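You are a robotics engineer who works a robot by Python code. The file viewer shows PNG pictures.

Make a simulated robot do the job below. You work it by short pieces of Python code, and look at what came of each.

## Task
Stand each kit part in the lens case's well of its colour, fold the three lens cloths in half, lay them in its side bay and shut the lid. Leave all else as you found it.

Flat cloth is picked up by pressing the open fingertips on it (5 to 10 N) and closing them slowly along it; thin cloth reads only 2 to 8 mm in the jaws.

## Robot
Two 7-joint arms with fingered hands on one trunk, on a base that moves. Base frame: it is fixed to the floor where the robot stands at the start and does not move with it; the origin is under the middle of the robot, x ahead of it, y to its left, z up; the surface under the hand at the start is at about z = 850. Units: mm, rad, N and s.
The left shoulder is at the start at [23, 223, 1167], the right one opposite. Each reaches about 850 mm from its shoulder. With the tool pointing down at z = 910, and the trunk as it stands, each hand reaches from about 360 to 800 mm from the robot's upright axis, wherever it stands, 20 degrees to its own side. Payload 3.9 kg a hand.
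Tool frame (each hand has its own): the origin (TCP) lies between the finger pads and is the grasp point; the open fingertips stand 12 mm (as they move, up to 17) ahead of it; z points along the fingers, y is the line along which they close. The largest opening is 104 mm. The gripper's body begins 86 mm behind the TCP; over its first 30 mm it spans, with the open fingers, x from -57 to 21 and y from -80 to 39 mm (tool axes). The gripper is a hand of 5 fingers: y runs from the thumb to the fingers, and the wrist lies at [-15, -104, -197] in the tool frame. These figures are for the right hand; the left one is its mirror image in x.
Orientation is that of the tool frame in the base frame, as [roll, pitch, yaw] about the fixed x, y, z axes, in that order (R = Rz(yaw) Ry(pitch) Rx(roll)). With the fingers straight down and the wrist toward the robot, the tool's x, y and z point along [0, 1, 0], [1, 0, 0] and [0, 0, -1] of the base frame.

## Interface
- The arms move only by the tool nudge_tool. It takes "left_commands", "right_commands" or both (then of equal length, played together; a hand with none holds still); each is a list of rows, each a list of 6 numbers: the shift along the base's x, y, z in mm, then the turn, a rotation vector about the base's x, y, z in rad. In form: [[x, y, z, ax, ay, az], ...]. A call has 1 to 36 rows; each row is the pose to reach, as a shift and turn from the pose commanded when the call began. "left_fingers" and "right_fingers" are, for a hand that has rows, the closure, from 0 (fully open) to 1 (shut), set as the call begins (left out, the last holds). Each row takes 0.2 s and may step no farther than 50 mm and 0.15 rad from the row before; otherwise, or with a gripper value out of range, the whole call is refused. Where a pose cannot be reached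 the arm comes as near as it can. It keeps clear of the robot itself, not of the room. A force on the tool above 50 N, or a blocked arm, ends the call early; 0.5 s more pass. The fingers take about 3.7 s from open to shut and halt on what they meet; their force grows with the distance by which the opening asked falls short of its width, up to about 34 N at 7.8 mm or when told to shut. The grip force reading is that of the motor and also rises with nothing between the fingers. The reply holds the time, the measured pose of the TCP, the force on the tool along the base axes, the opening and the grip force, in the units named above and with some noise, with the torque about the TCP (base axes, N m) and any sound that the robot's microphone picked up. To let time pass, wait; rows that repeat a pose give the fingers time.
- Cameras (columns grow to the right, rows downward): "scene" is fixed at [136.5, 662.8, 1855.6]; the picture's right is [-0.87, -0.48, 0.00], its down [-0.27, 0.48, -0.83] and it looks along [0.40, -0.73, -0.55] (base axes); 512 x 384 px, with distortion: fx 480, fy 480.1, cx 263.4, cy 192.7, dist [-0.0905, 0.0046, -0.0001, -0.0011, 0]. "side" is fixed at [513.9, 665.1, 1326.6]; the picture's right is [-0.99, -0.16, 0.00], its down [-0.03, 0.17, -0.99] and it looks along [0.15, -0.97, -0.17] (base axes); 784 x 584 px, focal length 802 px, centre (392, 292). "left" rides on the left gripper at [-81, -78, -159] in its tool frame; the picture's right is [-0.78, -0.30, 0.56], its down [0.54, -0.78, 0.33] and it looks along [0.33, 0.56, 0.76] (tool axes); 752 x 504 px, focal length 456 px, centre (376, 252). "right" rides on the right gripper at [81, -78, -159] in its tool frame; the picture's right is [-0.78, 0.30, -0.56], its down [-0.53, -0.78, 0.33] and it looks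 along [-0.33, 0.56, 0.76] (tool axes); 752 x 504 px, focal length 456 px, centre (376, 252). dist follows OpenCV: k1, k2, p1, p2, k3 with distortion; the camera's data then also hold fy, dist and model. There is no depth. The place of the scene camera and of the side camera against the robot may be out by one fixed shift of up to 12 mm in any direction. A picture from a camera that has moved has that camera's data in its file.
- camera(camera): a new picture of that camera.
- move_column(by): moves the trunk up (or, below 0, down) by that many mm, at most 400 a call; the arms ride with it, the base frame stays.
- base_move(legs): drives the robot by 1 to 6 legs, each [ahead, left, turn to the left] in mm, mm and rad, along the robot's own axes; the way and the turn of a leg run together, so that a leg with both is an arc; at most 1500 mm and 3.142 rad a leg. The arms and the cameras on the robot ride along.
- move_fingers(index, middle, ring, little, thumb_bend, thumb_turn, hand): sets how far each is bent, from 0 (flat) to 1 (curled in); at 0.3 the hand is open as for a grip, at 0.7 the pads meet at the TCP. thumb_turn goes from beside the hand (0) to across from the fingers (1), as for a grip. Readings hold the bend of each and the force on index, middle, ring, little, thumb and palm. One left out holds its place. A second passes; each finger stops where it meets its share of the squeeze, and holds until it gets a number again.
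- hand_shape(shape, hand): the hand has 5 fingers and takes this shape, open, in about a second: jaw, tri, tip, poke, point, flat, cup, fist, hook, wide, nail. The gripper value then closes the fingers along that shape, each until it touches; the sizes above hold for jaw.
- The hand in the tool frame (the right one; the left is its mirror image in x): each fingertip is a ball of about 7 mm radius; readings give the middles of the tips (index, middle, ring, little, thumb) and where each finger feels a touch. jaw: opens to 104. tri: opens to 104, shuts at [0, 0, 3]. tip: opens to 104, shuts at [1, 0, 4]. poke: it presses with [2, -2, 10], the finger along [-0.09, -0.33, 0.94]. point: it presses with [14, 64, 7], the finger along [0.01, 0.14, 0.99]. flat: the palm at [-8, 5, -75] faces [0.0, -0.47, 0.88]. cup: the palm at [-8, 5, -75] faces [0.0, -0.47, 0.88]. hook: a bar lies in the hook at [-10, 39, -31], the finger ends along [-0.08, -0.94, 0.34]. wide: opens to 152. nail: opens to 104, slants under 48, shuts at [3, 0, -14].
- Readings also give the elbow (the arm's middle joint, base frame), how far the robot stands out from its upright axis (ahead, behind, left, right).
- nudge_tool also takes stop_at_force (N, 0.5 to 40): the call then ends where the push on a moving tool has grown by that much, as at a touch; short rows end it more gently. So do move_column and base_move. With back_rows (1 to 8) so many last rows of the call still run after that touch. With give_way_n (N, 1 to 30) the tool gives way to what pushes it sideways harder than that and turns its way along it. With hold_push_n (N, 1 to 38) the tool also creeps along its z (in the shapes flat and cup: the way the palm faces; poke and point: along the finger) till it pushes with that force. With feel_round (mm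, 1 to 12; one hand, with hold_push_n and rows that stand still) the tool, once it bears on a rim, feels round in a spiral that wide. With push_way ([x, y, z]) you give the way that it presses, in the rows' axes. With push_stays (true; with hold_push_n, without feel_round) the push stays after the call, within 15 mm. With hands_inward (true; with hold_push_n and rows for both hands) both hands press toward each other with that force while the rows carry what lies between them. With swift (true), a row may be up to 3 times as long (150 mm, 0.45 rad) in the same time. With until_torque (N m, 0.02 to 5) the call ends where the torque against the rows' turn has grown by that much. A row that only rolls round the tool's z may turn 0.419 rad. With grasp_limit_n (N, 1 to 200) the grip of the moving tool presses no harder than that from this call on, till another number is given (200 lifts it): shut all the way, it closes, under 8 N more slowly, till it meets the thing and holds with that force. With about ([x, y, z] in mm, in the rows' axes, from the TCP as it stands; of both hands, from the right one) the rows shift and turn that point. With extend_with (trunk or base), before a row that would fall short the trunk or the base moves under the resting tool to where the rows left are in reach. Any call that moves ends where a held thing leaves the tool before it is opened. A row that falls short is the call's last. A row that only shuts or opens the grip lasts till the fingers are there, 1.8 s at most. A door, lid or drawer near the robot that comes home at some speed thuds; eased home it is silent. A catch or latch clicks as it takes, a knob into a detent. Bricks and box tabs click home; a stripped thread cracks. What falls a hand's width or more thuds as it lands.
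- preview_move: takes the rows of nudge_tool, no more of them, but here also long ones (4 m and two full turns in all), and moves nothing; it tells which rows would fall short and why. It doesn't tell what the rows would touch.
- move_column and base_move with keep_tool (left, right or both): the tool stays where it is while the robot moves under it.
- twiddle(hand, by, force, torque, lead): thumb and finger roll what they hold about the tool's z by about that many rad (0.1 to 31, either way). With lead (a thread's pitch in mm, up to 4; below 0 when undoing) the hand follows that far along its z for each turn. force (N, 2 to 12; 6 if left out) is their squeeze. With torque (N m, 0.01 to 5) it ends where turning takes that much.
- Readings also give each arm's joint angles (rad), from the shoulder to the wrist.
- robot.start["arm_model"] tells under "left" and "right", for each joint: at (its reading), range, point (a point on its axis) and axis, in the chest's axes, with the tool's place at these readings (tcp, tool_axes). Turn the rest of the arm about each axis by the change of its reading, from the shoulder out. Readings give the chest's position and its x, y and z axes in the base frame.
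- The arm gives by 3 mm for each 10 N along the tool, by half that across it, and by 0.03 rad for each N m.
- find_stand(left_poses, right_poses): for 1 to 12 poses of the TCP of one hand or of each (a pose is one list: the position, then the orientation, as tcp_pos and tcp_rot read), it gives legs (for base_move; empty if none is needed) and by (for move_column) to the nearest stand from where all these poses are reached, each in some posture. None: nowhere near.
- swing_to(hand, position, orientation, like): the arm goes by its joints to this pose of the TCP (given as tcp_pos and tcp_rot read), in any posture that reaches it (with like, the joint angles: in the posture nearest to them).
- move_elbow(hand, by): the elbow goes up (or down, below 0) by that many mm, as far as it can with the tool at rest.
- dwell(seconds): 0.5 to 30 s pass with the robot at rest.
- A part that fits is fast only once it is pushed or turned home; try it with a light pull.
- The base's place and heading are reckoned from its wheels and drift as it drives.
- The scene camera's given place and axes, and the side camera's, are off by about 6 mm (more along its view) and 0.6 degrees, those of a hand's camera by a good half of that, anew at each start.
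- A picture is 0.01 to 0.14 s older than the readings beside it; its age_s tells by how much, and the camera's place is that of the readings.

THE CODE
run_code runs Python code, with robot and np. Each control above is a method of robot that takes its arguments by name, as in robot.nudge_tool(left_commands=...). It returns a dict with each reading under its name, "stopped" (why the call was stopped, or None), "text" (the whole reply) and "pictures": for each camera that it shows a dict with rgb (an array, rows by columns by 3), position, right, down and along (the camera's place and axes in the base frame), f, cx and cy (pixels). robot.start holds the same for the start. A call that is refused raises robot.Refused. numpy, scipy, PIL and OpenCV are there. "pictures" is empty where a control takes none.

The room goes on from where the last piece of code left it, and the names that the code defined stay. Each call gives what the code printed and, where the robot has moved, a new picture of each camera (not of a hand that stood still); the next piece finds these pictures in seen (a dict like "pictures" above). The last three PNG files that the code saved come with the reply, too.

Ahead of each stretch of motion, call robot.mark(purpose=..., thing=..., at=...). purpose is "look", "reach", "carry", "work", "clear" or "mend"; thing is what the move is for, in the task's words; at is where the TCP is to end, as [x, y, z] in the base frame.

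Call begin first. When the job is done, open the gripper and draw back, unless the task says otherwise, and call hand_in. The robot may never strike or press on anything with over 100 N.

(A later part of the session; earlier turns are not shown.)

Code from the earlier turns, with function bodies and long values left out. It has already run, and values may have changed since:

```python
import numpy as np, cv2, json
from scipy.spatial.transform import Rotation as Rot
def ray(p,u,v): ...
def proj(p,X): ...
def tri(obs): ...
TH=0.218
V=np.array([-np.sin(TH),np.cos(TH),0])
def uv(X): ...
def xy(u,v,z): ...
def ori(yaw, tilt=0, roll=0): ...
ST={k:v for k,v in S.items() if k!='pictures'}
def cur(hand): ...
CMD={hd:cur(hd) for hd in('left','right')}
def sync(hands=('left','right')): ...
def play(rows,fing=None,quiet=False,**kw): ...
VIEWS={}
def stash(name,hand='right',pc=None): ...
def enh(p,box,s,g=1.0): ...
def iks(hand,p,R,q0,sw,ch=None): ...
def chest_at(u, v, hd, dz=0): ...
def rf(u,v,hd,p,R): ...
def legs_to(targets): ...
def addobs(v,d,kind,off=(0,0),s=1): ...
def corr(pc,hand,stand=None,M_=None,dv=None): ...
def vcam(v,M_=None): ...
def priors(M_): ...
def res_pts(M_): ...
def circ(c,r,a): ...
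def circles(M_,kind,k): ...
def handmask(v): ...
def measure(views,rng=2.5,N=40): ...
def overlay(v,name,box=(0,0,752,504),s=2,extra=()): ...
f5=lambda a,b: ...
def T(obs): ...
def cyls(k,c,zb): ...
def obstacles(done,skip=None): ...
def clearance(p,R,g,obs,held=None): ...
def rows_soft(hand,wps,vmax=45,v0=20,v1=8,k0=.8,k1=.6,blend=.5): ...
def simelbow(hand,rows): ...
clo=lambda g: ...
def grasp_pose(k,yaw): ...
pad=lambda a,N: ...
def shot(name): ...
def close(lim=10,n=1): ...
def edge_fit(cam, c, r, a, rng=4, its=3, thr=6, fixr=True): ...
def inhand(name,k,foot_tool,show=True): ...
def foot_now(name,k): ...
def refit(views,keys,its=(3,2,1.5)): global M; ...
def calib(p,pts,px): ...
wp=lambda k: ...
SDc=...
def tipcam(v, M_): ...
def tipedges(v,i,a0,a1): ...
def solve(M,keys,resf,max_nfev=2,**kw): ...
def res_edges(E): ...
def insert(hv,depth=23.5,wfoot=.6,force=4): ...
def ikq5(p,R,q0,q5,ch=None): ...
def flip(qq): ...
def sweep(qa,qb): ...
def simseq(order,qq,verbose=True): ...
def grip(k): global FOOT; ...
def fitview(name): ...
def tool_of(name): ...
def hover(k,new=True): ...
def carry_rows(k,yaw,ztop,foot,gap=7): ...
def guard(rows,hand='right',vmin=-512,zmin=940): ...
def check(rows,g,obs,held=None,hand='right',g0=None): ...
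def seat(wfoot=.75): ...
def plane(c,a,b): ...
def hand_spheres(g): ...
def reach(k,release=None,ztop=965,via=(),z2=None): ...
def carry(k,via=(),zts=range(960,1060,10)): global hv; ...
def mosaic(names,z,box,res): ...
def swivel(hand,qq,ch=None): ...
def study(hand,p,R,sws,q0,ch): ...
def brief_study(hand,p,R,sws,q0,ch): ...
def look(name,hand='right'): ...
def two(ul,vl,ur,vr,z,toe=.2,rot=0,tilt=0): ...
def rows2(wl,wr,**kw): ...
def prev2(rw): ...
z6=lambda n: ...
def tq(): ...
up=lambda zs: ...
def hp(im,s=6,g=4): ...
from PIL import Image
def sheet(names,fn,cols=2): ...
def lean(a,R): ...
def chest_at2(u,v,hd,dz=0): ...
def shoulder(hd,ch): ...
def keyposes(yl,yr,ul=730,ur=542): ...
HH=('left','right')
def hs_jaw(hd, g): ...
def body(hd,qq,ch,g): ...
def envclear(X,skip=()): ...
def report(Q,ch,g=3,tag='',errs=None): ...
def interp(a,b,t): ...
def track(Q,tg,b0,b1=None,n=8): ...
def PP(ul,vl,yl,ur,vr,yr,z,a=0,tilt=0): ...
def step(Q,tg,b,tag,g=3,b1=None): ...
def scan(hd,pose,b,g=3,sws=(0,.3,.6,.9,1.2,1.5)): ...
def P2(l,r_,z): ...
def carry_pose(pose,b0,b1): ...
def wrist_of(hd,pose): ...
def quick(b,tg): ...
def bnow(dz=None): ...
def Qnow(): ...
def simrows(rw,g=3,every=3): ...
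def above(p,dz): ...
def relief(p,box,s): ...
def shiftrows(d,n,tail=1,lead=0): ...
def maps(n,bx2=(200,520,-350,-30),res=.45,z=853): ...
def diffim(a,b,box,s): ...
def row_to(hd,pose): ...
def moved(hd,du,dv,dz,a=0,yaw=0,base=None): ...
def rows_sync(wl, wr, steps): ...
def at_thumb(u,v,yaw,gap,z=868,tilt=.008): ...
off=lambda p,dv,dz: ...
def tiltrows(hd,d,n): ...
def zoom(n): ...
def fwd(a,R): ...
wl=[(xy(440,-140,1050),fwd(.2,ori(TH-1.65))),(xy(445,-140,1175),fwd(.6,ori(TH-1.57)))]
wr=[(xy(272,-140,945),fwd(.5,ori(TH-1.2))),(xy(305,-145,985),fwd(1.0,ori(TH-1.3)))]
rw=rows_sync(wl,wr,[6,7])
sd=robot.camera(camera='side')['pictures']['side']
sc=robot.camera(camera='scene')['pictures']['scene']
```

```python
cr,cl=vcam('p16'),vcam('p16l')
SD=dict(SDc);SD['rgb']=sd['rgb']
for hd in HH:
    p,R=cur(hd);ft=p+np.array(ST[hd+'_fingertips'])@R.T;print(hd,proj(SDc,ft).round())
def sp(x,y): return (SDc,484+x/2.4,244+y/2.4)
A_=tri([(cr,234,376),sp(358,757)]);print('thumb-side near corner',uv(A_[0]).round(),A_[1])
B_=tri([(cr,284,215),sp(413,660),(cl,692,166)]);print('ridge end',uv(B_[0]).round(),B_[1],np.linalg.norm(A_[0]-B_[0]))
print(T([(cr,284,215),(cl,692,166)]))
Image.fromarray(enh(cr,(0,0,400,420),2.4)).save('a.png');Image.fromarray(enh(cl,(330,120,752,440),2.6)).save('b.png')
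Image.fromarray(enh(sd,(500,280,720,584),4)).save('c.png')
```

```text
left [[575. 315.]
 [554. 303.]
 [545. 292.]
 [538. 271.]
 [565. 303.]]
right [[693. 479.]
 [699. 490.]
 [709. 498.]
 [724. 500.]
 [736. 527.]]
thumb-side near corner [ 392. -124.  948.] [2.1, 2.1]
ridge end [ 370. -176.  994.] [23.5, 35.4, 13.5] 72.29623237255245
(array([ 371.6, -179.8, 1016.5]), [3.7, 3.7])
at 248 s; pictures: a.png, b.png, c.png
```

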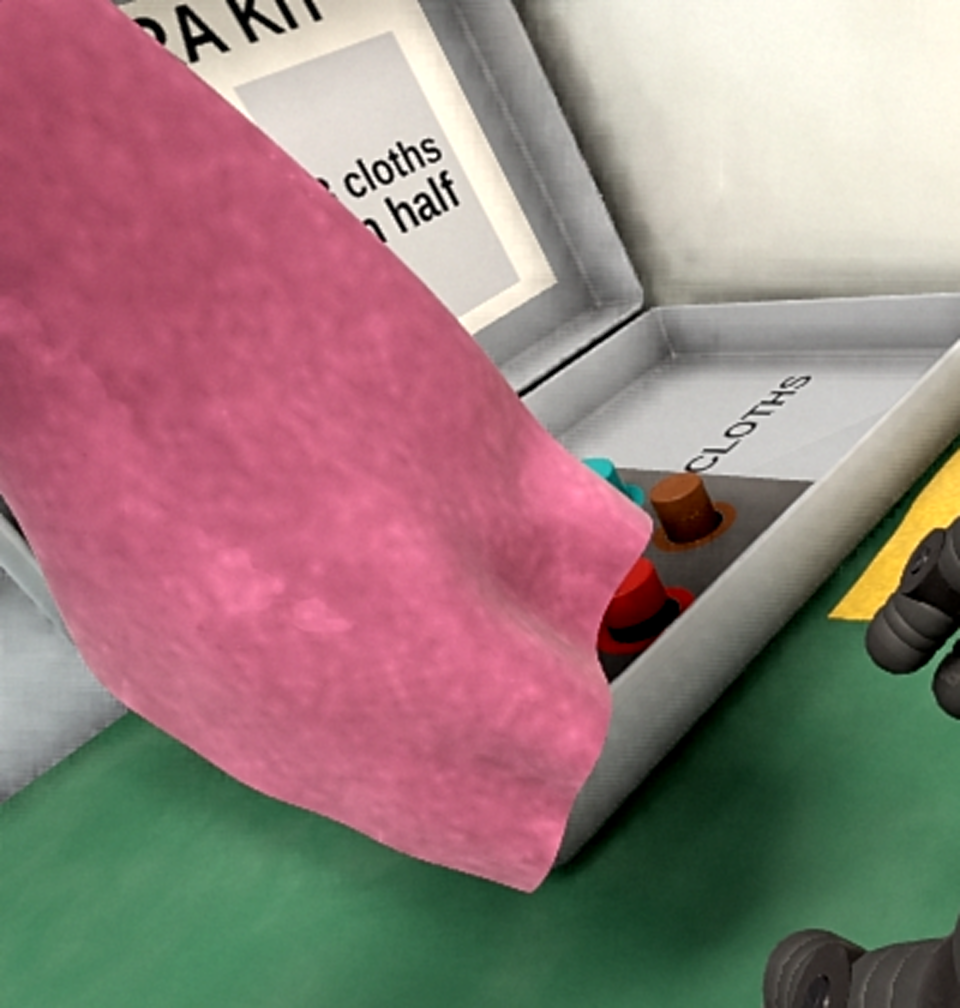

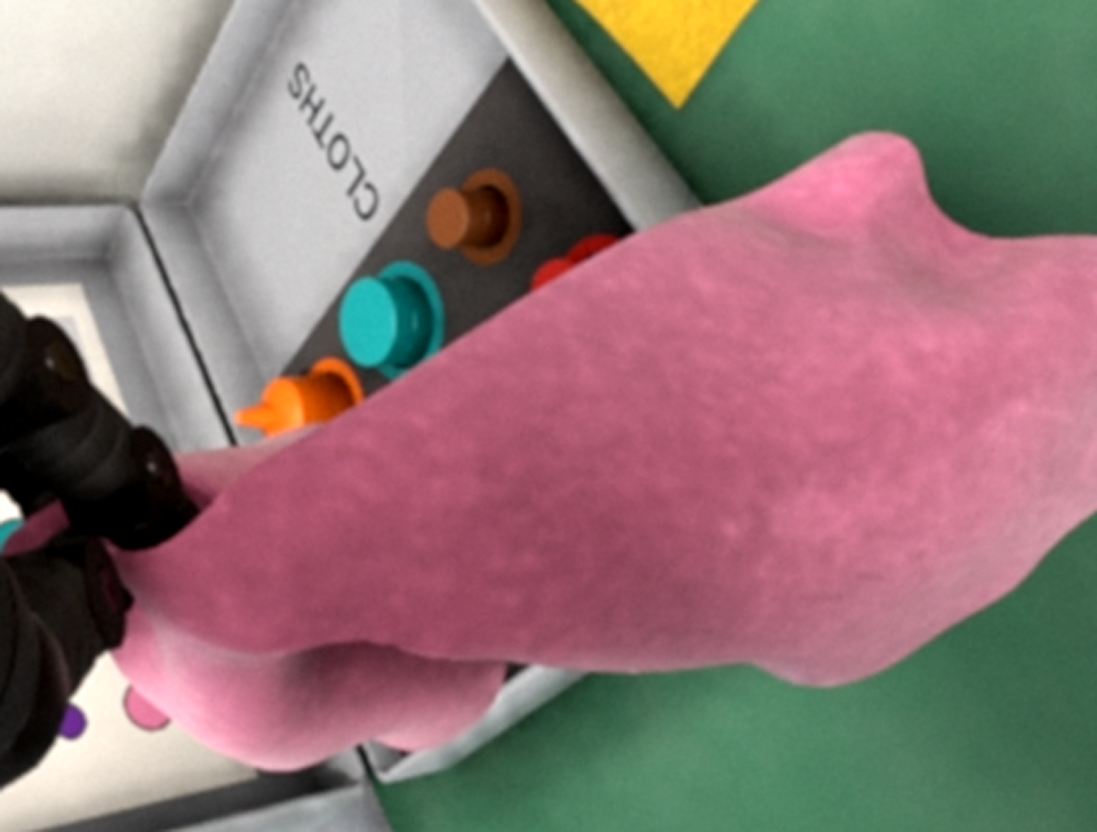

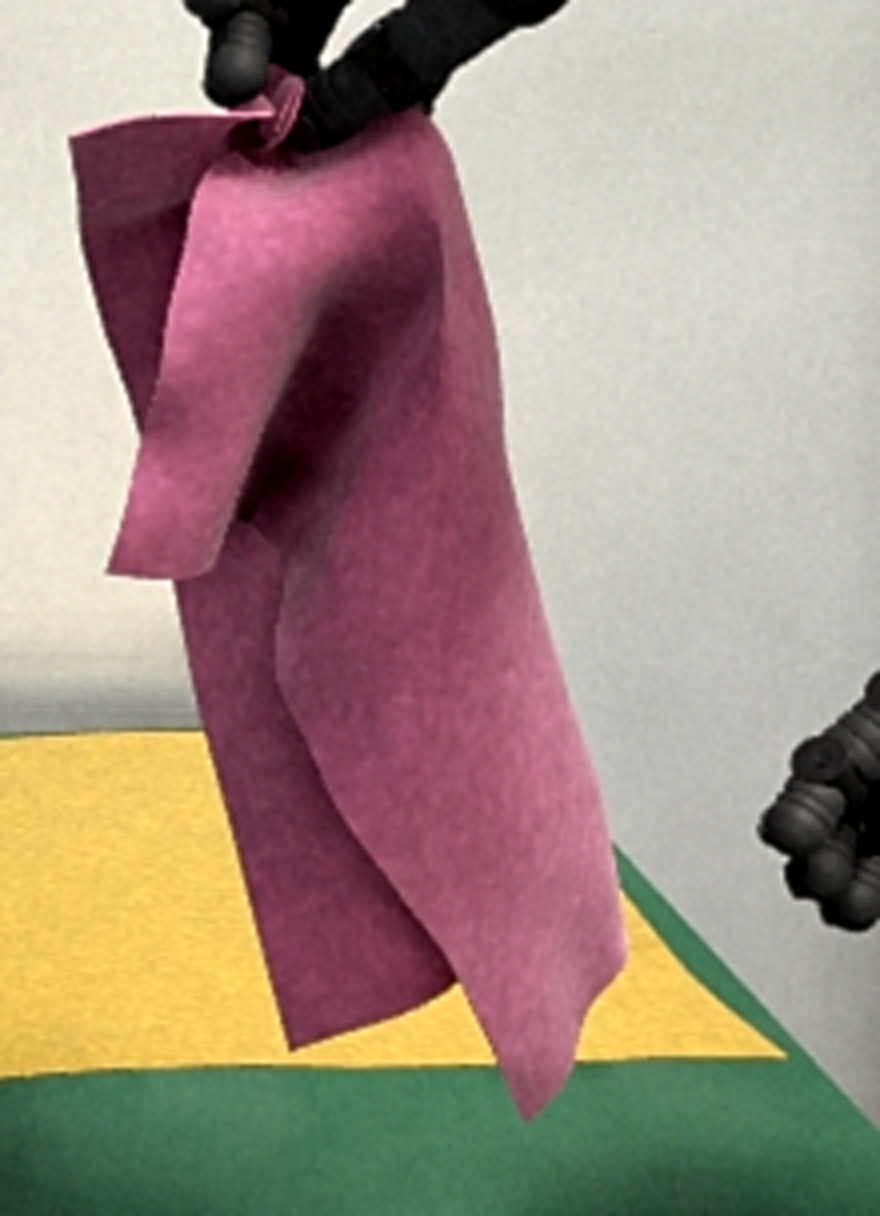

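```python
edge=[(234,376),(246,345),(262,300),(259,265),(272,236),(284,215)]
ims=cv2.resize(np.ascontiguousarray(sd['rgb'][400:584,560:784]),None,fx=4,fy=4,interpolation=cv2.INTER_CUBIC);iml=cv2.resize(np.ascontiguousarray(cl['rgb'][100:400,552:752]),None,fx=3,fy=3,interpolation=cv2.INTER_CUBIC)
cols=[(255,0,0),(0,255,0),(0,0,255),(255,255,0),(0,255,255),(255,255,255)]
for (x_,y_),cc in zip(edge,cols):
    o_,d_=ray(cr,x_,y_)
    for t in range(220,340,20):
        X=o_+d_*t;a=(proj(SDc,X[None])[0]+[4,6]-[560,400])*4;b_=(proj(cl,X[None])[0]-[552,100])*3
        cv2.circle(ims,tuple(int(k) for k in a),3,cc,-1);cv2.putText(ims,str(t),(int(a[0])+3,int(a[1])),0,.35,cc,1)
        cv2.circle(iml,tuple(int(k) for k in b_),3,cc,-1);cv2.putText(iml,str(t),(int(b_[0])+3,int(b_[1])),0,.35,cc,1)
    print((x_,y_),[uv(o_+d_*t).round().tolist() for t in(260,280,300)])
Image.fromarray(ims).save('a.png');Image.fromarray(iml).save('b.png')
```

```text
(234, 376) [[389.0, -124.0, 953.0], [403.0, -130.0, 940.0], [417.0, -135.0, 927.0]]
(246, 345) [[389.0, -139.0, 961.0], [404.0, -146.0, 949.0], [418.0, -153.0, 937.0]]
(262, 300) [[389.0, -160.0, 975.0], [403.0, -169.0, 963.0], [417.0, -177.0, 952.0]]
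(259, 265) [[393.0, -171.0, 990.0], [408.0, -181.0, 980.0], [422.0, -190.0, 970.0]]
(272, 236) [[390.0, -186.0, 1000.0], [404.0, -196.0, 990.0], [419.0, -206.0, 981.0]]
(284, 215) [[386.0, -196.0, 1007.0], [400.0, -208.0, 998.0], [414.0, -219.0, 989.0]]
at 248 s; pictures: a.png, b.png
```

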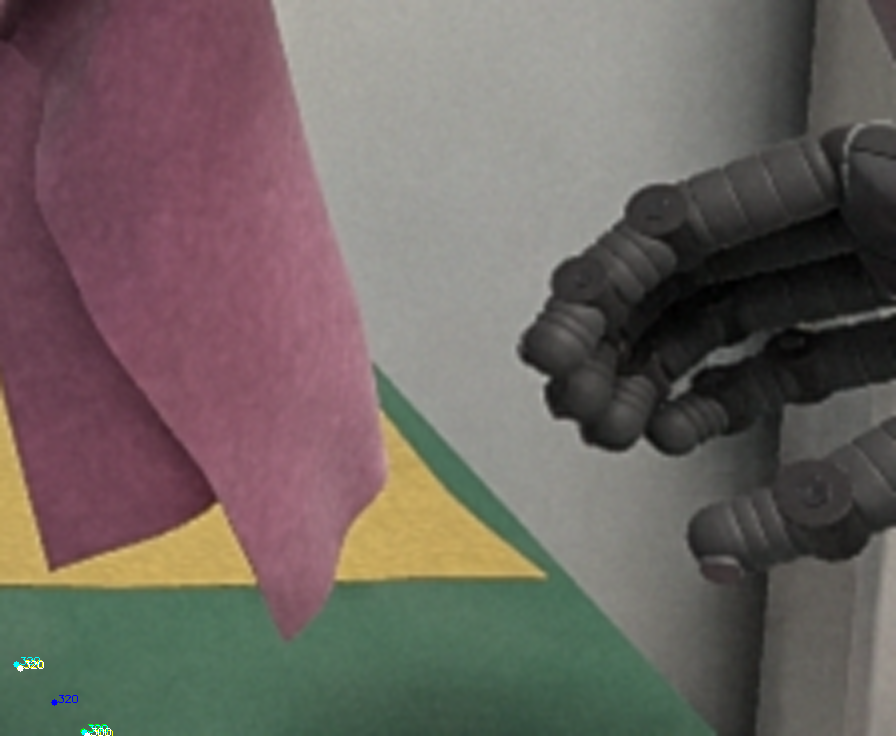

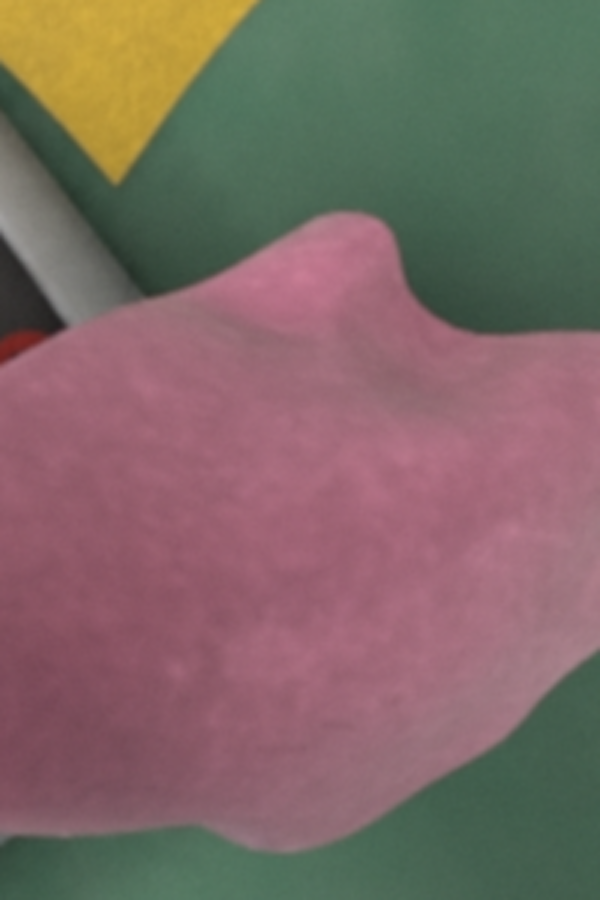

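```python
pj=lambda c_,X:np.array(proj(c_,np.atleast_2d(X))).reshape(-1,2)
look('p17','right');look('p17l','left');cr,cl=vcam('p17'),vcam('p17l')
sd=robot.camera(camera='side')['pictures']['side']
Image.fromarray(np.hstack([cl['rgb'],cr['rgb']])).save('h.png')
def pinkmask(im):
    a=im.astype(int);return ((a[...,0]-a[...,1]>28)&(a[...,2]-a[...,1]>5)).astype(np.uint8)
Image.fromarray(np.hstack([enh(cr,(150,150,350,400),3.6),enh(sd,(560,400,720,584),4.89)[:900]])).save('a.png')
```

```text
at 249 s; pictures: h.png, a.png
```

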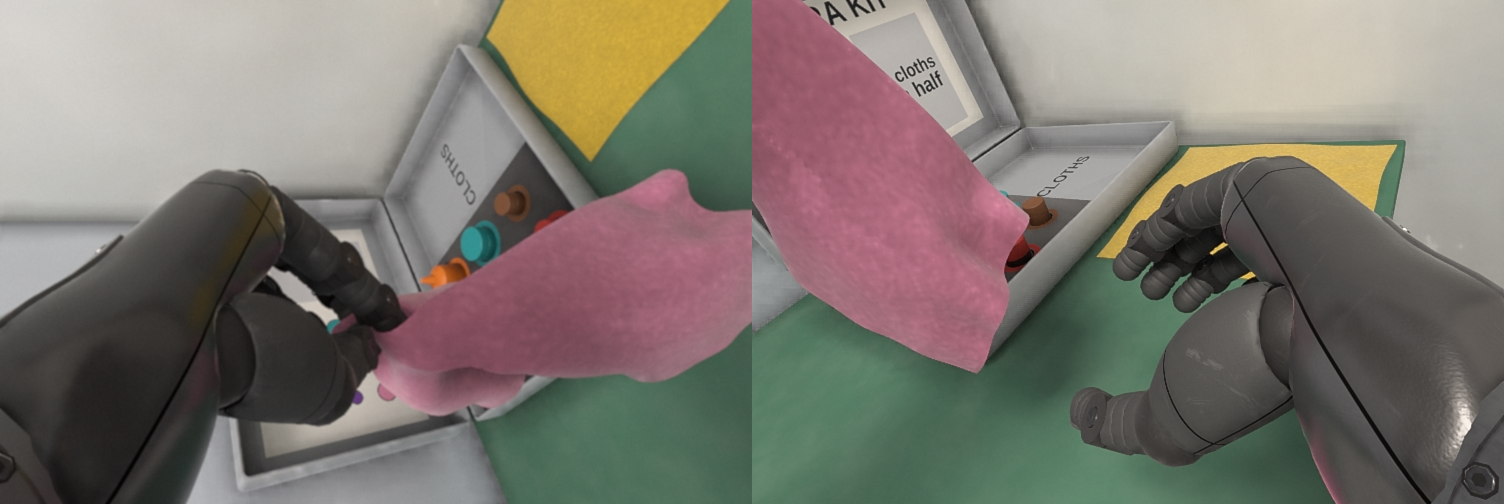

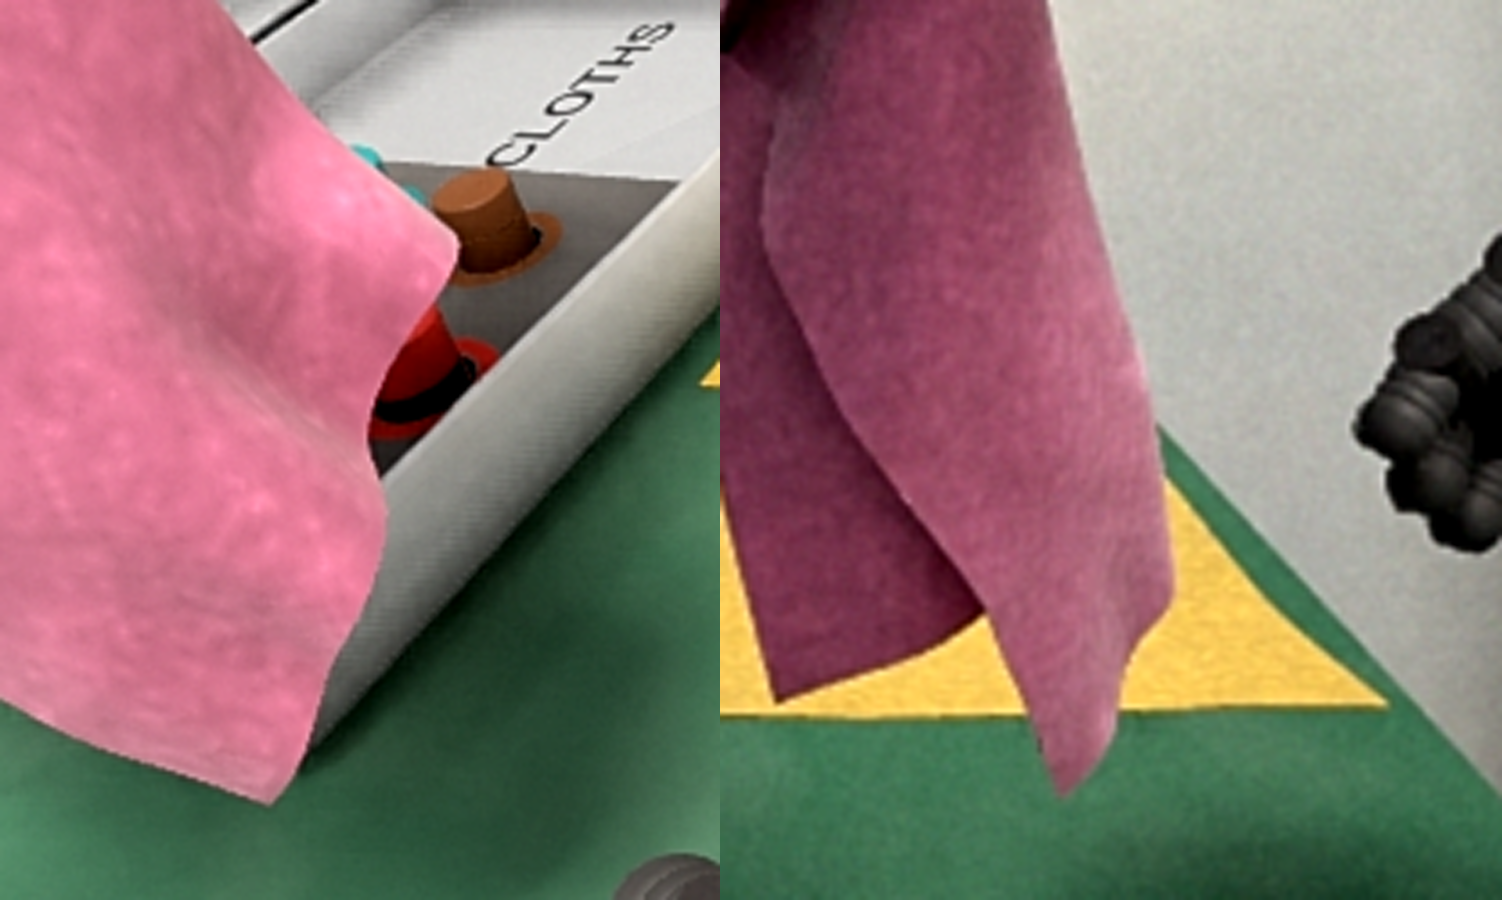

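```python
edge=[(226,373),(242,335),(257,290),(252,268),(260,243),(277,218)]
ims=cv2.resize(np.ascontiguousarray(sd['rgb'][400:584,560:720]),None,fx=5,fy=5,interpolation=cv2.INTER_CUBIC);iml=cv2.resize(np.ascontiguousarray(cl['rgb'][100:284,600:752]),None,fx=5,fy=5,interpolation=cv2.INTER_CUBIC)
for (x_,y_),cc in zip(edge,cols):
    o_,d_=ray(cr,x_,y_)
    for t in range(220,340,20):
        X=o_+d_*t;a=(pj(SDc,X)[0]+[4,6]-[560,400])*5;b_=(pj(cl,X)[0]-[600,100])*5
        cv2.circle(ims,tuple(int(k) for k in a),3,cc,-1);cv2.putText(ims,str(t),(int(a[0])+3,int(a[1])),0,.4,cc,1)
        cv2.circle(iml,tuple(int(k) for k in b_),3,cc,-1);cv2.putText(iml,str(t),(int(b_[0])+3,int(b_[1])),0,.4,cc,1)
    print((x_,y_),[uv(o_+d_*t).round().tolist() for t in(240,260,280,300)])
Image.fromarray(np.hstack([ims,iml])).save('a.png')
```

```text
(226, 373) [[377.0, -117.0, 968.0], [392.0, -123.0, 956.0], [406.0, -128.0, 943.0], [421.0, -134.0, 930.0]]
(242, 335) [[377.0, -134.0, 977.0], [392.0, -141.0, 965.0], [406.0, -148.0, 953.0], [421.0, -155.0, 942.0]]
(257, 290) [[377.0, -153.0, 990.0], [391.0, -162.0, 979.0], [406.0, -171.0, 969.0], [420.0, -180.0, 958.0]]
(252, 268) [[380.0, -159.0, 1000.0], [395.0, -168.0, 990.0], [410.0, -177.0, 980.0], [424.0, -186.0, 970.0]]
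(260, 243) [[379.0, -169.0, 1008.0], [394.0, -179.0, 999.0], [408.0, -189.0, 989.0], [423.0, -199.0, 980.0]]
(277, 218) [[374.0, -182.0, 1015.0], [389.0, -193.0, 1007.0], [403.0, -204.0, 998.0], [417.0, -215.0, 989.0]]
at 249 s; pictures: a.png
```

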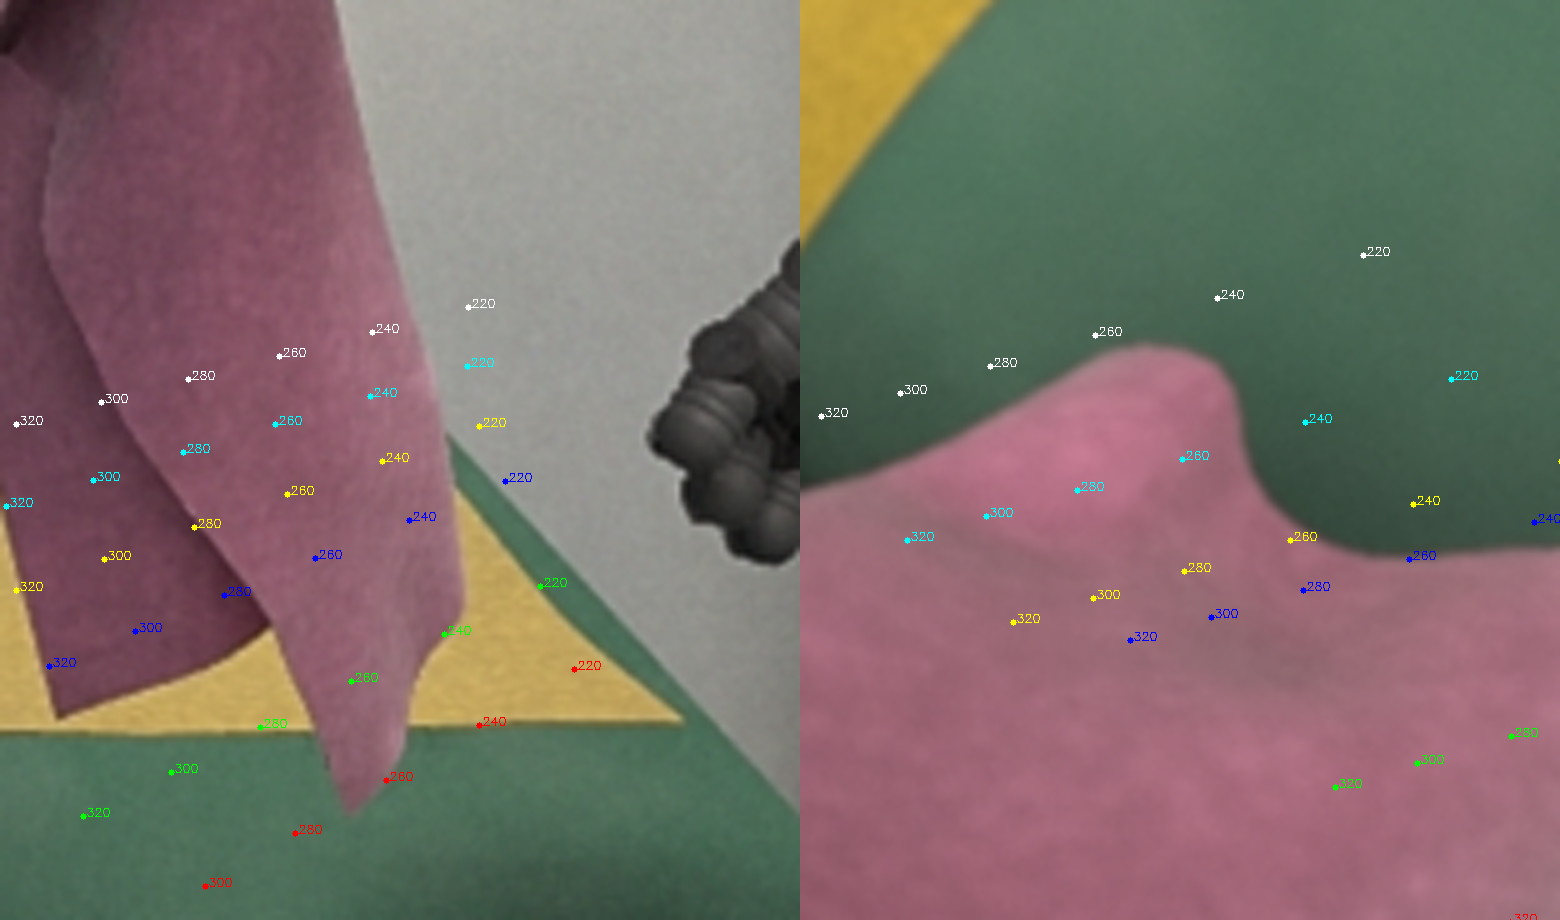

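```python
def silh_ridge(cr,sd,pxs,off=(4,6)):
    m=pinkmask(sd['rgb']);out=[]
    for x_,y_ in pxs:
        o_,d_=ray(cr,x_,y_)
        for t in np.arange(150,400,1.):
            a=(pj(SDc,o_+d_*t)[0]+off).round().astype(int)
            if 0<=a[0]<784 and 0<=a[1]<584 and m[a[1],a[0]]: out.append(uv(o_+d_*(t+8)).round());break
    return out
m=pinkmask(cr['rgb']);pxs=[(int(np.where(m[y_,:300])[0].max()),y_) for y_ in(215,195,170,140,100,60)];print(pxs);print(silh_ridge(cr,sd,pxs))
ml=pinkmask(cl['rgb'])
for x_,y_ in pxs:
    o_,d_=ray(cr,x_,y_);print([ (t,int(ml[tuple(np.clip(pj(cl,o_+d_*t)[0].round().astype(int)[::-1],0,[503,751]))])) for t in range(230,300,10)])
def frame(xa,za):
    xa=xy(*xa);xa/=np.linalg.norm(xa);za=xy(*za);za=za-xa*(za@xa);za/=np.linalg.norm(za);return np.c_[xa,np.cross(za,xa),za]
Rg=frame((.27,.27,.92),(.87,.33,-.3));print(uv(Rg.T).round(2))
```

```text
[(275, 215), (250, 195), (226, 170), (201, 140), (162, 100), (118, 60)]
[array([ 375., -182., 1017.]), array([ 382., -178., 1031.]), array([ 386., -175., 1047.]), array([ 391., -174., 1063.]), array([ 397., -169., 1084.]), array([ 402., -163., 1104.])]
[(230, 0), (240, 0), (250, 0), (260, 0), (270, 0), (280, 0), (290, 0)]
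[(230, 1), (240, 0), (250, 0), (260, 0), (270, 0), (280, 0), (290, 0)]
[(230, 0), (240, 0), (250, 0), (260, 0), (270, 0), (280, 0), (290, 0)]
[(230, 0), (240, 0), (250, 0), (260, 0), (270, 0), (280, 0), (290, 0)]
[(230, 0), (240, 0), (250, 0), (260, 0), (270, 0), (280, 0), (290, 0)]
[(230, 0), (240, 0), (250, 0), (260, 0), (270, 0), (280, 0), (290, 0)]
[[ 0.27  0.27  0.92]
 [ 0.4  -0.91  0.15]
 [ 0.88  0.32 -0.35]]
at 249 s; pictures: none, as the robot has not moved
```

```python
sync()
Rg=frame((.27,.25,.93),(.78,.52,-.35));pg=xy(383,-173,1040)+24*Rg[:,2];print(uv(pg).round(),uv(Rg.T).round(2))
rows=rows_soft('right',[(pg-65*Rg[:,2],Rg,25),(pg,Rg)],vmax=35,v0=20,v1=8)
simrows({'right':rows},68,4)
robot.mark(purpose='reach',thing='pink lens cloth (near end of its fold)',at=pg.tolist())
r=play({'right':rows},{'right':clo(68)})
look('p18','right');look('p18l','left')
sd=robot.camera(camera='side')['pictures']['side'];Image.fromarray(enh(sd,(500,280,784,584),3)).save('c.png')
```

```text
[ 402. -161. 1031.] [[ 0.27  0.25  0.93]
 [ 0.57 -0.82  0.05]
 [ 0.78  0.52 -0.36]]
row1 self 95 (36,36)
      l [ 1.37  0.51 -0.84  1.72  0.8  -1.6  -0.15] sw0.98 el [ 396.  206. 1168.] hand 270near#0 arm 242table#4 err 0
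      r [ 1.16  0.38 -1.65  2.01 -0.15 -1.47  2.64] sw1.38 el [ -86. -298. 1089.] hand 200near#0 arm 127cab#4 err 0
row5 self 104 (36,36)
      l [ 1.37  0.51 -0.84  1.72  0.8  -1.6  -0.15] sw0.98 el [ 396.  206. 1168.] hand 270near#0 arm 242table#4 err 0
      r [ 1.28  0.58 -1.58  1.9   0.02 -0.77  2.65] sw1.48 el [-136. -333. 1132.] hand 185near#8 arm 92cab#4 err 0
row9 self 86 (36,36)
      l [ 1.37  0.51 -0.84  1.72  0.8  -1.6  -0.15] sw0.98 el [ 396.  206. 1168.] hand 270near#0 arm 242table#4 err 0
      r [ 1.26  0.42 -1.57  1.66  0.01 -0.6   2.66] sw1.45 el [ -86. -311. 1120.] hand 132near#8 arm 114cab#4 err 0
every row is in reach
right fingertips at the last pose, as now bent (base frame): [[454.0, -87.0, 1037.0], [451.0, -92.0, 1021.0], [445.0, -101.0, 1007.0], [435.0, -114.0, 997.0], [405.0, -45.0, 1028.0]]
[251.6] right uv[ 401.8 -160.6 1030.2] err[ 0.2  0.1 -1.1] 0.003 F[-1.5, -0.3, -0.4] gap 67.2 gf 0.1 ff[0.0, 0.0, 0.0, 0.1, 0.0, 0.0] elbow[ -91. -308. 1109.] q[1.218, 0.412, -1.515, 1.667, 0.026, -0.613, 2.594]
    right joints allow a turn about the tool's z of: [2.793, -6.109] | stops so far: 4
at 252 s; pictures: scene, right, side, c.png
```

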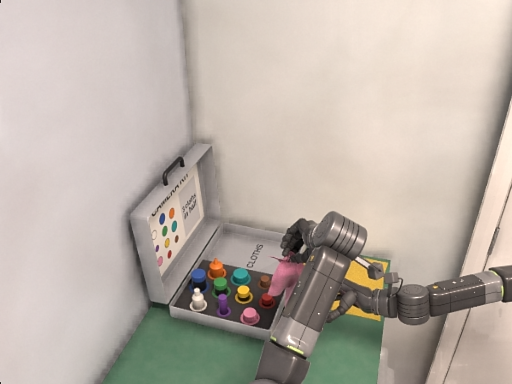

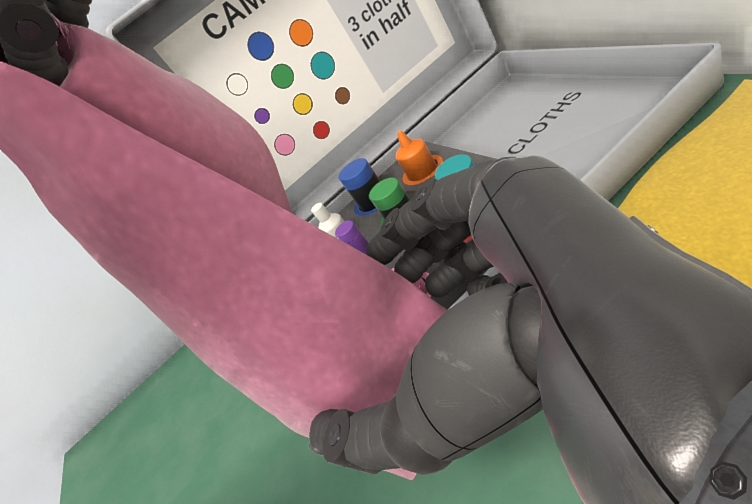

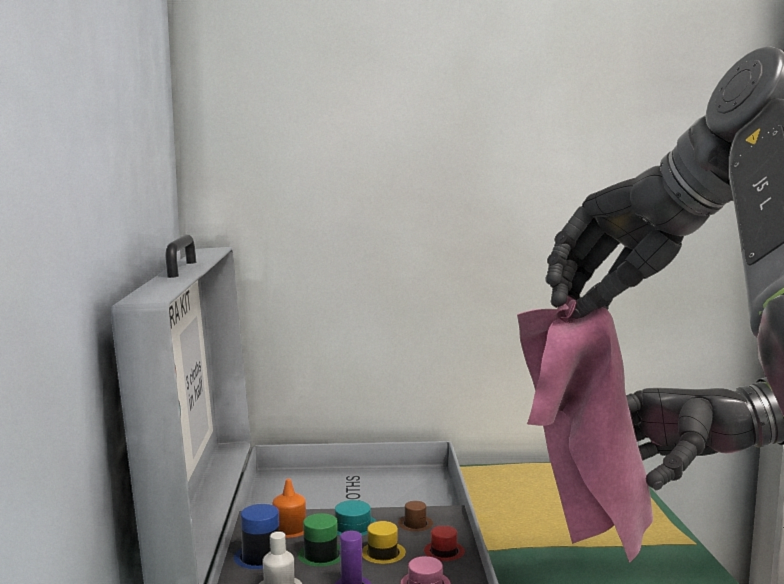

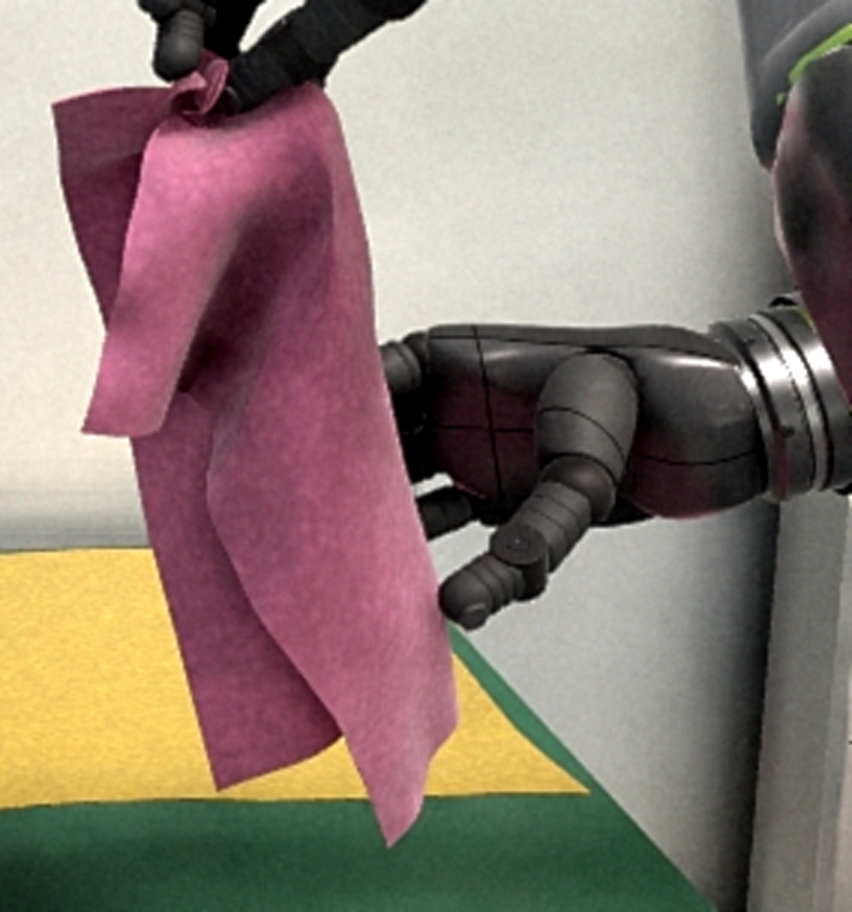

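```python
robot.mark(purpose='work',thing='pink lens cloth (pinch the near end of its fold)',at=pg.tolist())
r=play({'right':z6(8)},{'right':1});print(ST['right_fingertips'])
look('p19','right');look('p19l','left')
sd=robot.camera(camera='side')['pictures']['side'];Image.fromarray(enh(sd,(500,280,784,584),3)).save('c.png')
Image.fromarray(np.hstack([VIEWS['p19l']['pic']['rgb'],VIEWS['p19']['pic']['rgb']])).save('h.png')
```

```text
[256.4] right uv[ 401.7 -160.8 1030.8] err[ 0.2 -0.1 -0.5] 0.003 F[-1.5, -0.2, -0.2] gap 0.0 gf 34.0 ff[0.0, 0.0, 0.0, 0.0, 0.0, 0.0] elbow[ -91. -308. 1109.] q[1.218, 0.412, -1.515, 1.667, 0.028, -0.614, 2.592]
    left_mean force: [-0.75, -0.12, -0.68] | right_mean force: [-1.44, -0.24, -0.36] | right joints allow a turn about the tool's z of: [2.793, -6.109] | stops so far: 4
[[6.6, 2.7, 3.7], [-12.1, 0.4, 3.1], [-27.4, 0.5, -0.5], [-43.2, 2.2, -11.9], [-0.1, -6.8, 4.0]]
at 256 s; pictures: scene, right, side, c.png, h.png
```

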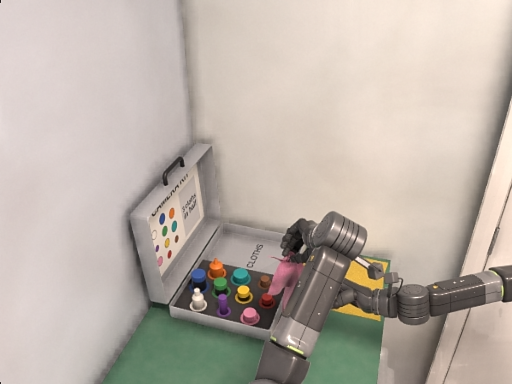

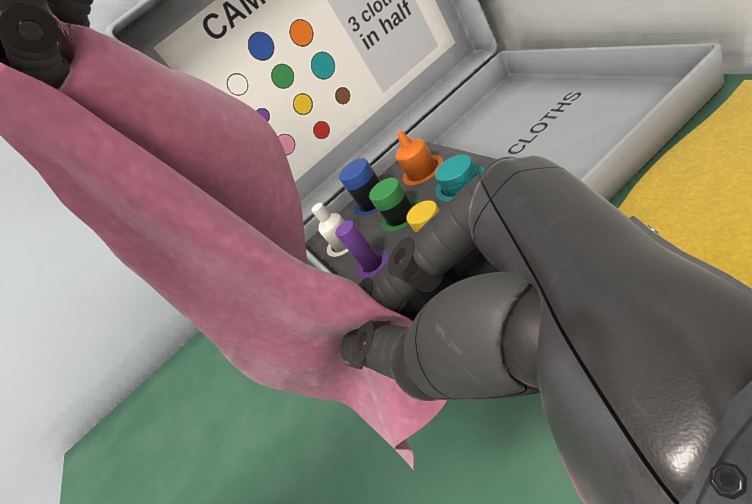

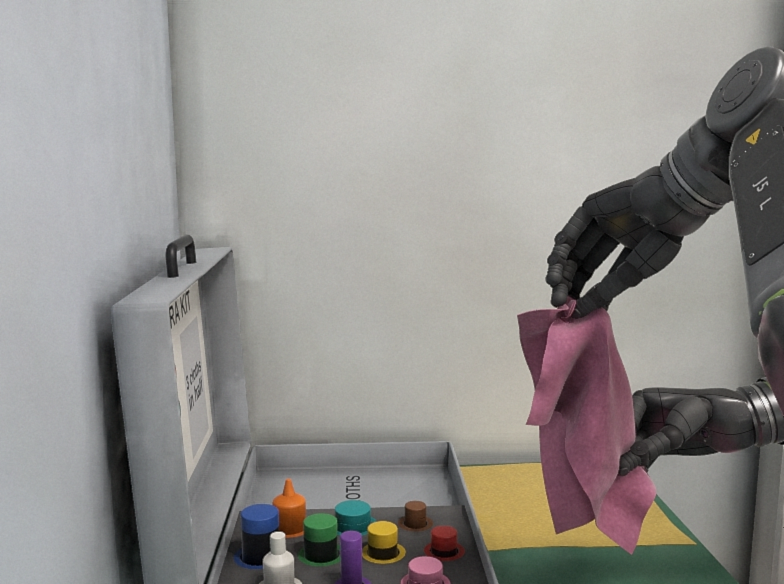

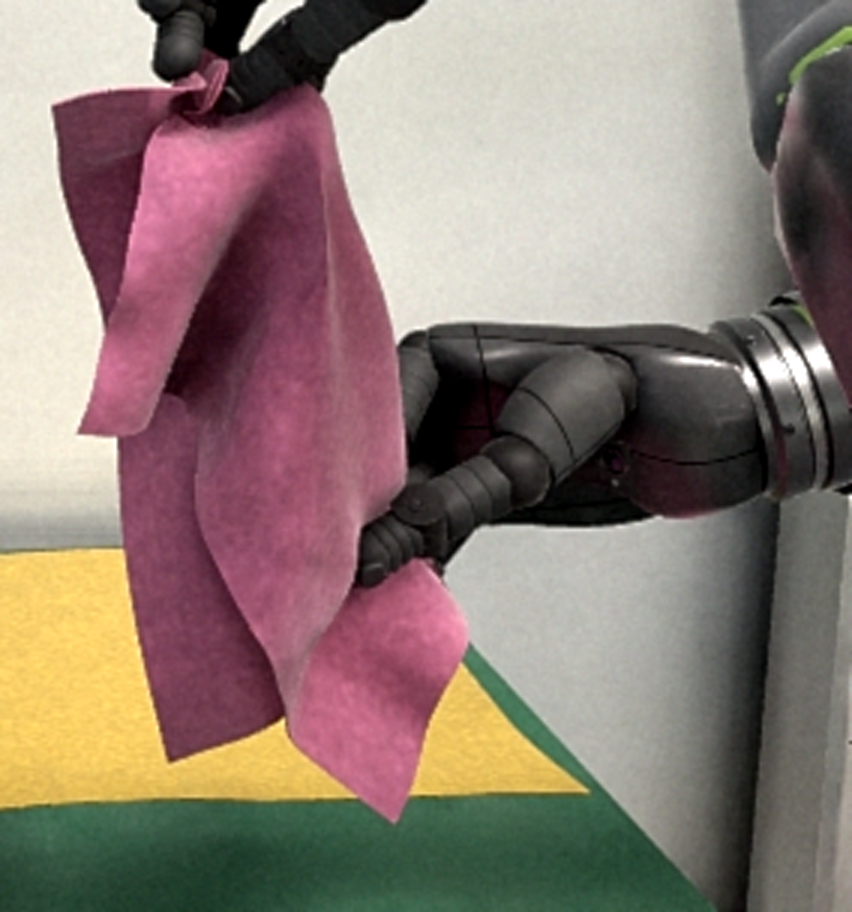

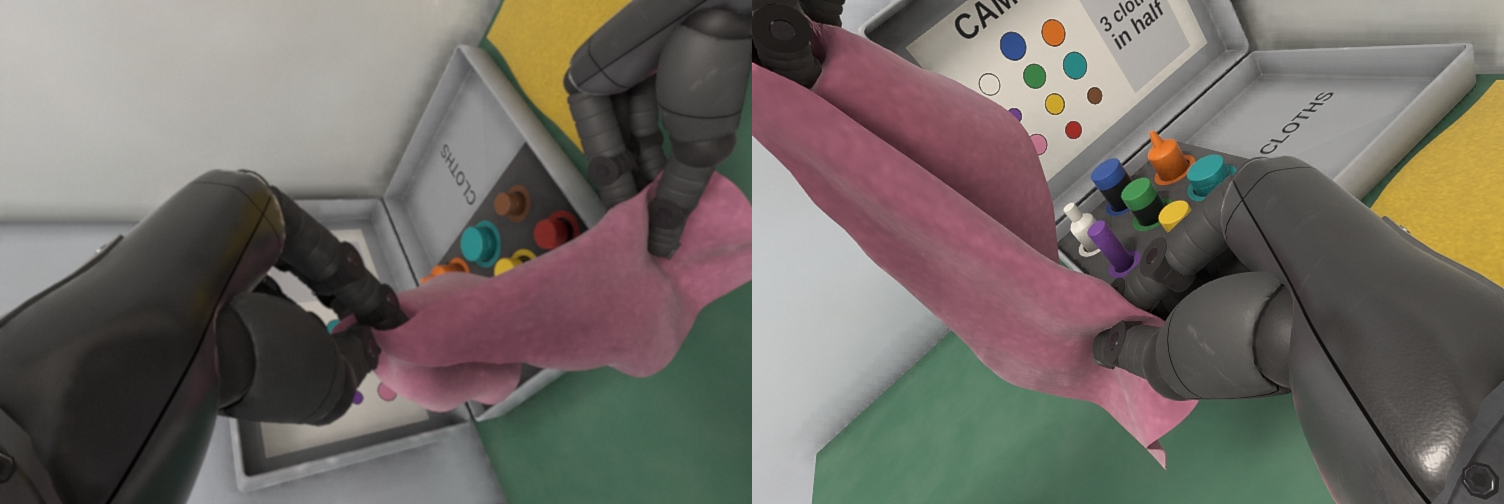

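```python
sync()
wl=[(xy(452,-140,1140),fwd(.3,ori(TH-1.6))),(xy(458,-150,1085),lean(.15,ori(TH-1.65,.05)))]
wr=[(xy(335,-155,1045),fwd(.65,ori(TH-1.15))),(xy(286,-150,1085),fwd(.15,ori(TH-1.0,.15)))]
rw=rows_sync(wl,wr,[6,6]);simrows(rw,3,3)
d=np.linalg.norm((CMD['left'][0]+rw['left'][:,:3])-(CMD['right'][0]+rw['right'][:,:3]),axis=1);print(d.round())
```

```text
left max step 13.0 0.082
right max step 15.0 0.16
row3 self 46 (36,36)
      l [ 1.35  0.5  -0.8   1.65  0.89 -1.59 -0.16] sw0.94 el [ 395.  205. 1163.] hand 260near#0 arm 237table#4 err 0
      r [ 1.34  0.38 -1.59  1.83  0.17 -1.06  2.48] sw1.47 el [ -71. -310. 1142.] hand 172near#4 arm 115cab#4 err 0
row6 self 31 (36,36)
      l [ 1.31  0.5  -0.74  1.54  1.01 -1.57 -0.2 ] sw0.87 el [ 393.  206. 1153.] hand 237near#0 arm 227table#4 err 0
      r [ 1.49  0.25 -1.63  1.91  0.39 -1.57  2.31] sw1.55 el [ -30. -293. 1186.] hand 211near#0 arm 132cab#4 err 0
row9 self 30 (36,36)
      l [ 1.2   0.52 -0.64  1.47  1.15 -1.46 -0.28] sw0.79 el [ 389.  220. 1122.] hand 204near#4 arm 196table#4 err 0
      r [ 1.62  0.22 -1.6   1.92  0.66 -1.71  2.07] sw1.61 el [ -19. -287. 1228.] hand 248near#0 arm 138cab#4 err 0
row12 self 46 (36,36)
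      l [ 1.11  0.52 -0.57  1.42  1.24 -1.37 -0.35] sw0.74 el [ 383.  229. 1099.] hand 182near#4 arm 173table#4 err 0
      r [ 1.69  0.2  -1.57  1.91  0.81 -1.77  1.92] sw1.64 el [ -15. -282. 1251.] hand 271near#0 arm 143cab#4 err 0
every row is in reach
left fingertips at the last pose, as now bent (base frame): [[474.0, -49.0, 1082.0], [493.0, -64.0, 1085.0], [508.0, -47.0, 1086.0], [522.0, -45.0, 1099.0], [487.0, -49.0, 1088.0]]
right fingertips at the last pose, as now bent (base frame): [[320.0, -82.0, 1083.0], [304.0, -93.0, 1081.0], [292.0, -104.0, 1082.0], [280.0, -115.0, 1092.0], [308.0, -80.0, 1080.0]]
[151. 149. 148. 148. 150. 151. 152. 154. 158. 164. 169. 172.]
at 256 s; pictures: scene, side
```

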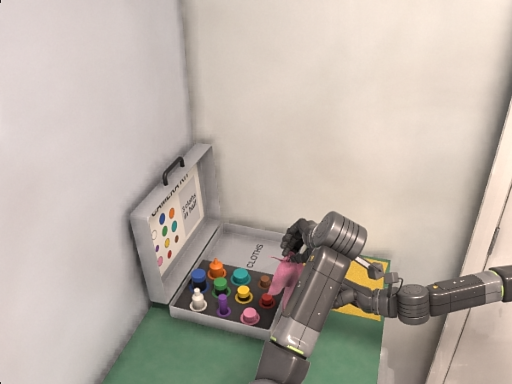

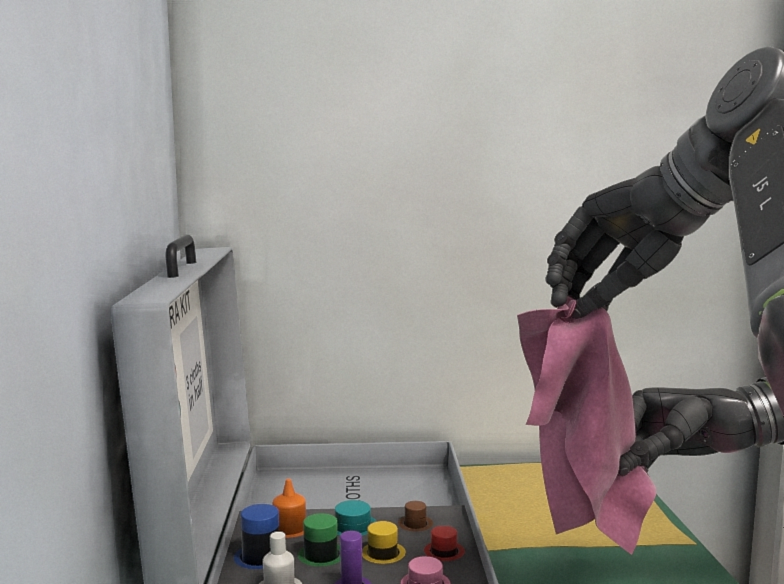

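```python
wl=[(xy(478,-160,1150),fwd(.3,ori(TH-1.55))),(xy(525,-200,1110),lean(.15,ori(TH-1.5,.05)))]
wr=[(xy(365,-172,1058),fwd(.65,ori(TH-1.15))),(xy(353,-200,1110),fwd(.15,ori(TH-1.0,.15)))]
rw=rows_sync(wl,wr,[7,7]);simrows(rw,3,14)
print(np.linalg.norm((CMD['left'][0]+rw['left'][:,:3])-(CMD['right'][0]+rw['right'][:,:3]),axis=1).round())
robot.mark(purpose='work',thing='pink lens cloth (fold in half)',at=wl[-1][0].tolist())
r=play(rw)
look('p20','right');look('p20l','left')
sd=robot.camera(camera='side')['pictures']['side'];Image.fromarray(enh(sd,(420,280,784,584),3)).save('c.png')
sc=robot.camera(camera='scene')['pictures']['scene'];Image.fromarray(enh(sc,(200,214,400,384),5)).save('d.png')
```

```text
left max step 14.0 0.07
right max step 12.0 0.136
row14 self 34 (36,36)
      l [ 1.31  0.37 -0.6   0.98  1.15 -1.3  -0.42] sw0.68 el [ 379.  168. 1151.] hand 188purple#8 arm 225table#4 err 0
      r [ 1.74  0.15 -1.58  1.58  0.84 -1.57  1.72] sw1.67 el [  -5. -270. 1269.] hand 246near#0 arm 155cab#4 err 0
every row is in reach
left fingertips at the last pose, as now bent (base frame): [[551.0, -84.0, 1107.0], [572.0, -96.0, 1110.0], [584.0, -77.0, 1111.0], [598.0, -73.0, 1123.0], [564.0, -83.0, 1113.0]]
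right fingertips at the last pose, as now bent (base frame): [[396.0, -116.0, 1108.0], [381.0, -127.0, 1106.0], [369.0, -138.0, 1107.0], [357.0, -149.0, 1117.0], [384.0, -114.0, 1105.0]]
[151. 149. 147. 146. 145. 146. 146. 146. 147. 151. 157. 164. 170. 172.]
[259.7] left uv[ 523.3 -201.  1109.8] err[-1.4 -1.4 -0.2] 0.008 F[-7.6, -1.4, 0.1] gap 2.7 gf 34.4 ff[0.1, 0.1, 0.0, 0.0, 0.0, 0.0] elbow[ 377.  170. 1149.] q[1.309, 0.37, -0.593, 0.997, 1.155, -1.306, -0.421]
[259.7] right uv[ 355.6 -198.9 1110.6] err[2.3 1.6 0.6] 0.003 F[6.9, 1.2, -0.4] gap 0.0 gf 34.0 ff[0.0, 0.0, 0.0, 0.0, 0.0, 0.0] elbow[  -7. -268. 1277.] q[1.77, 0.141, -1.606, 1.573, 0.871, -1.557, 1.738]
    left joints allow a turn about the tool's z of: [0.524, -2.094] | right joints allow a turn about the tool's z of: [1.571, -2.793] | stops so far: 4
at 260 s; pictures: scene, right, left, side, c.png, d.png
```

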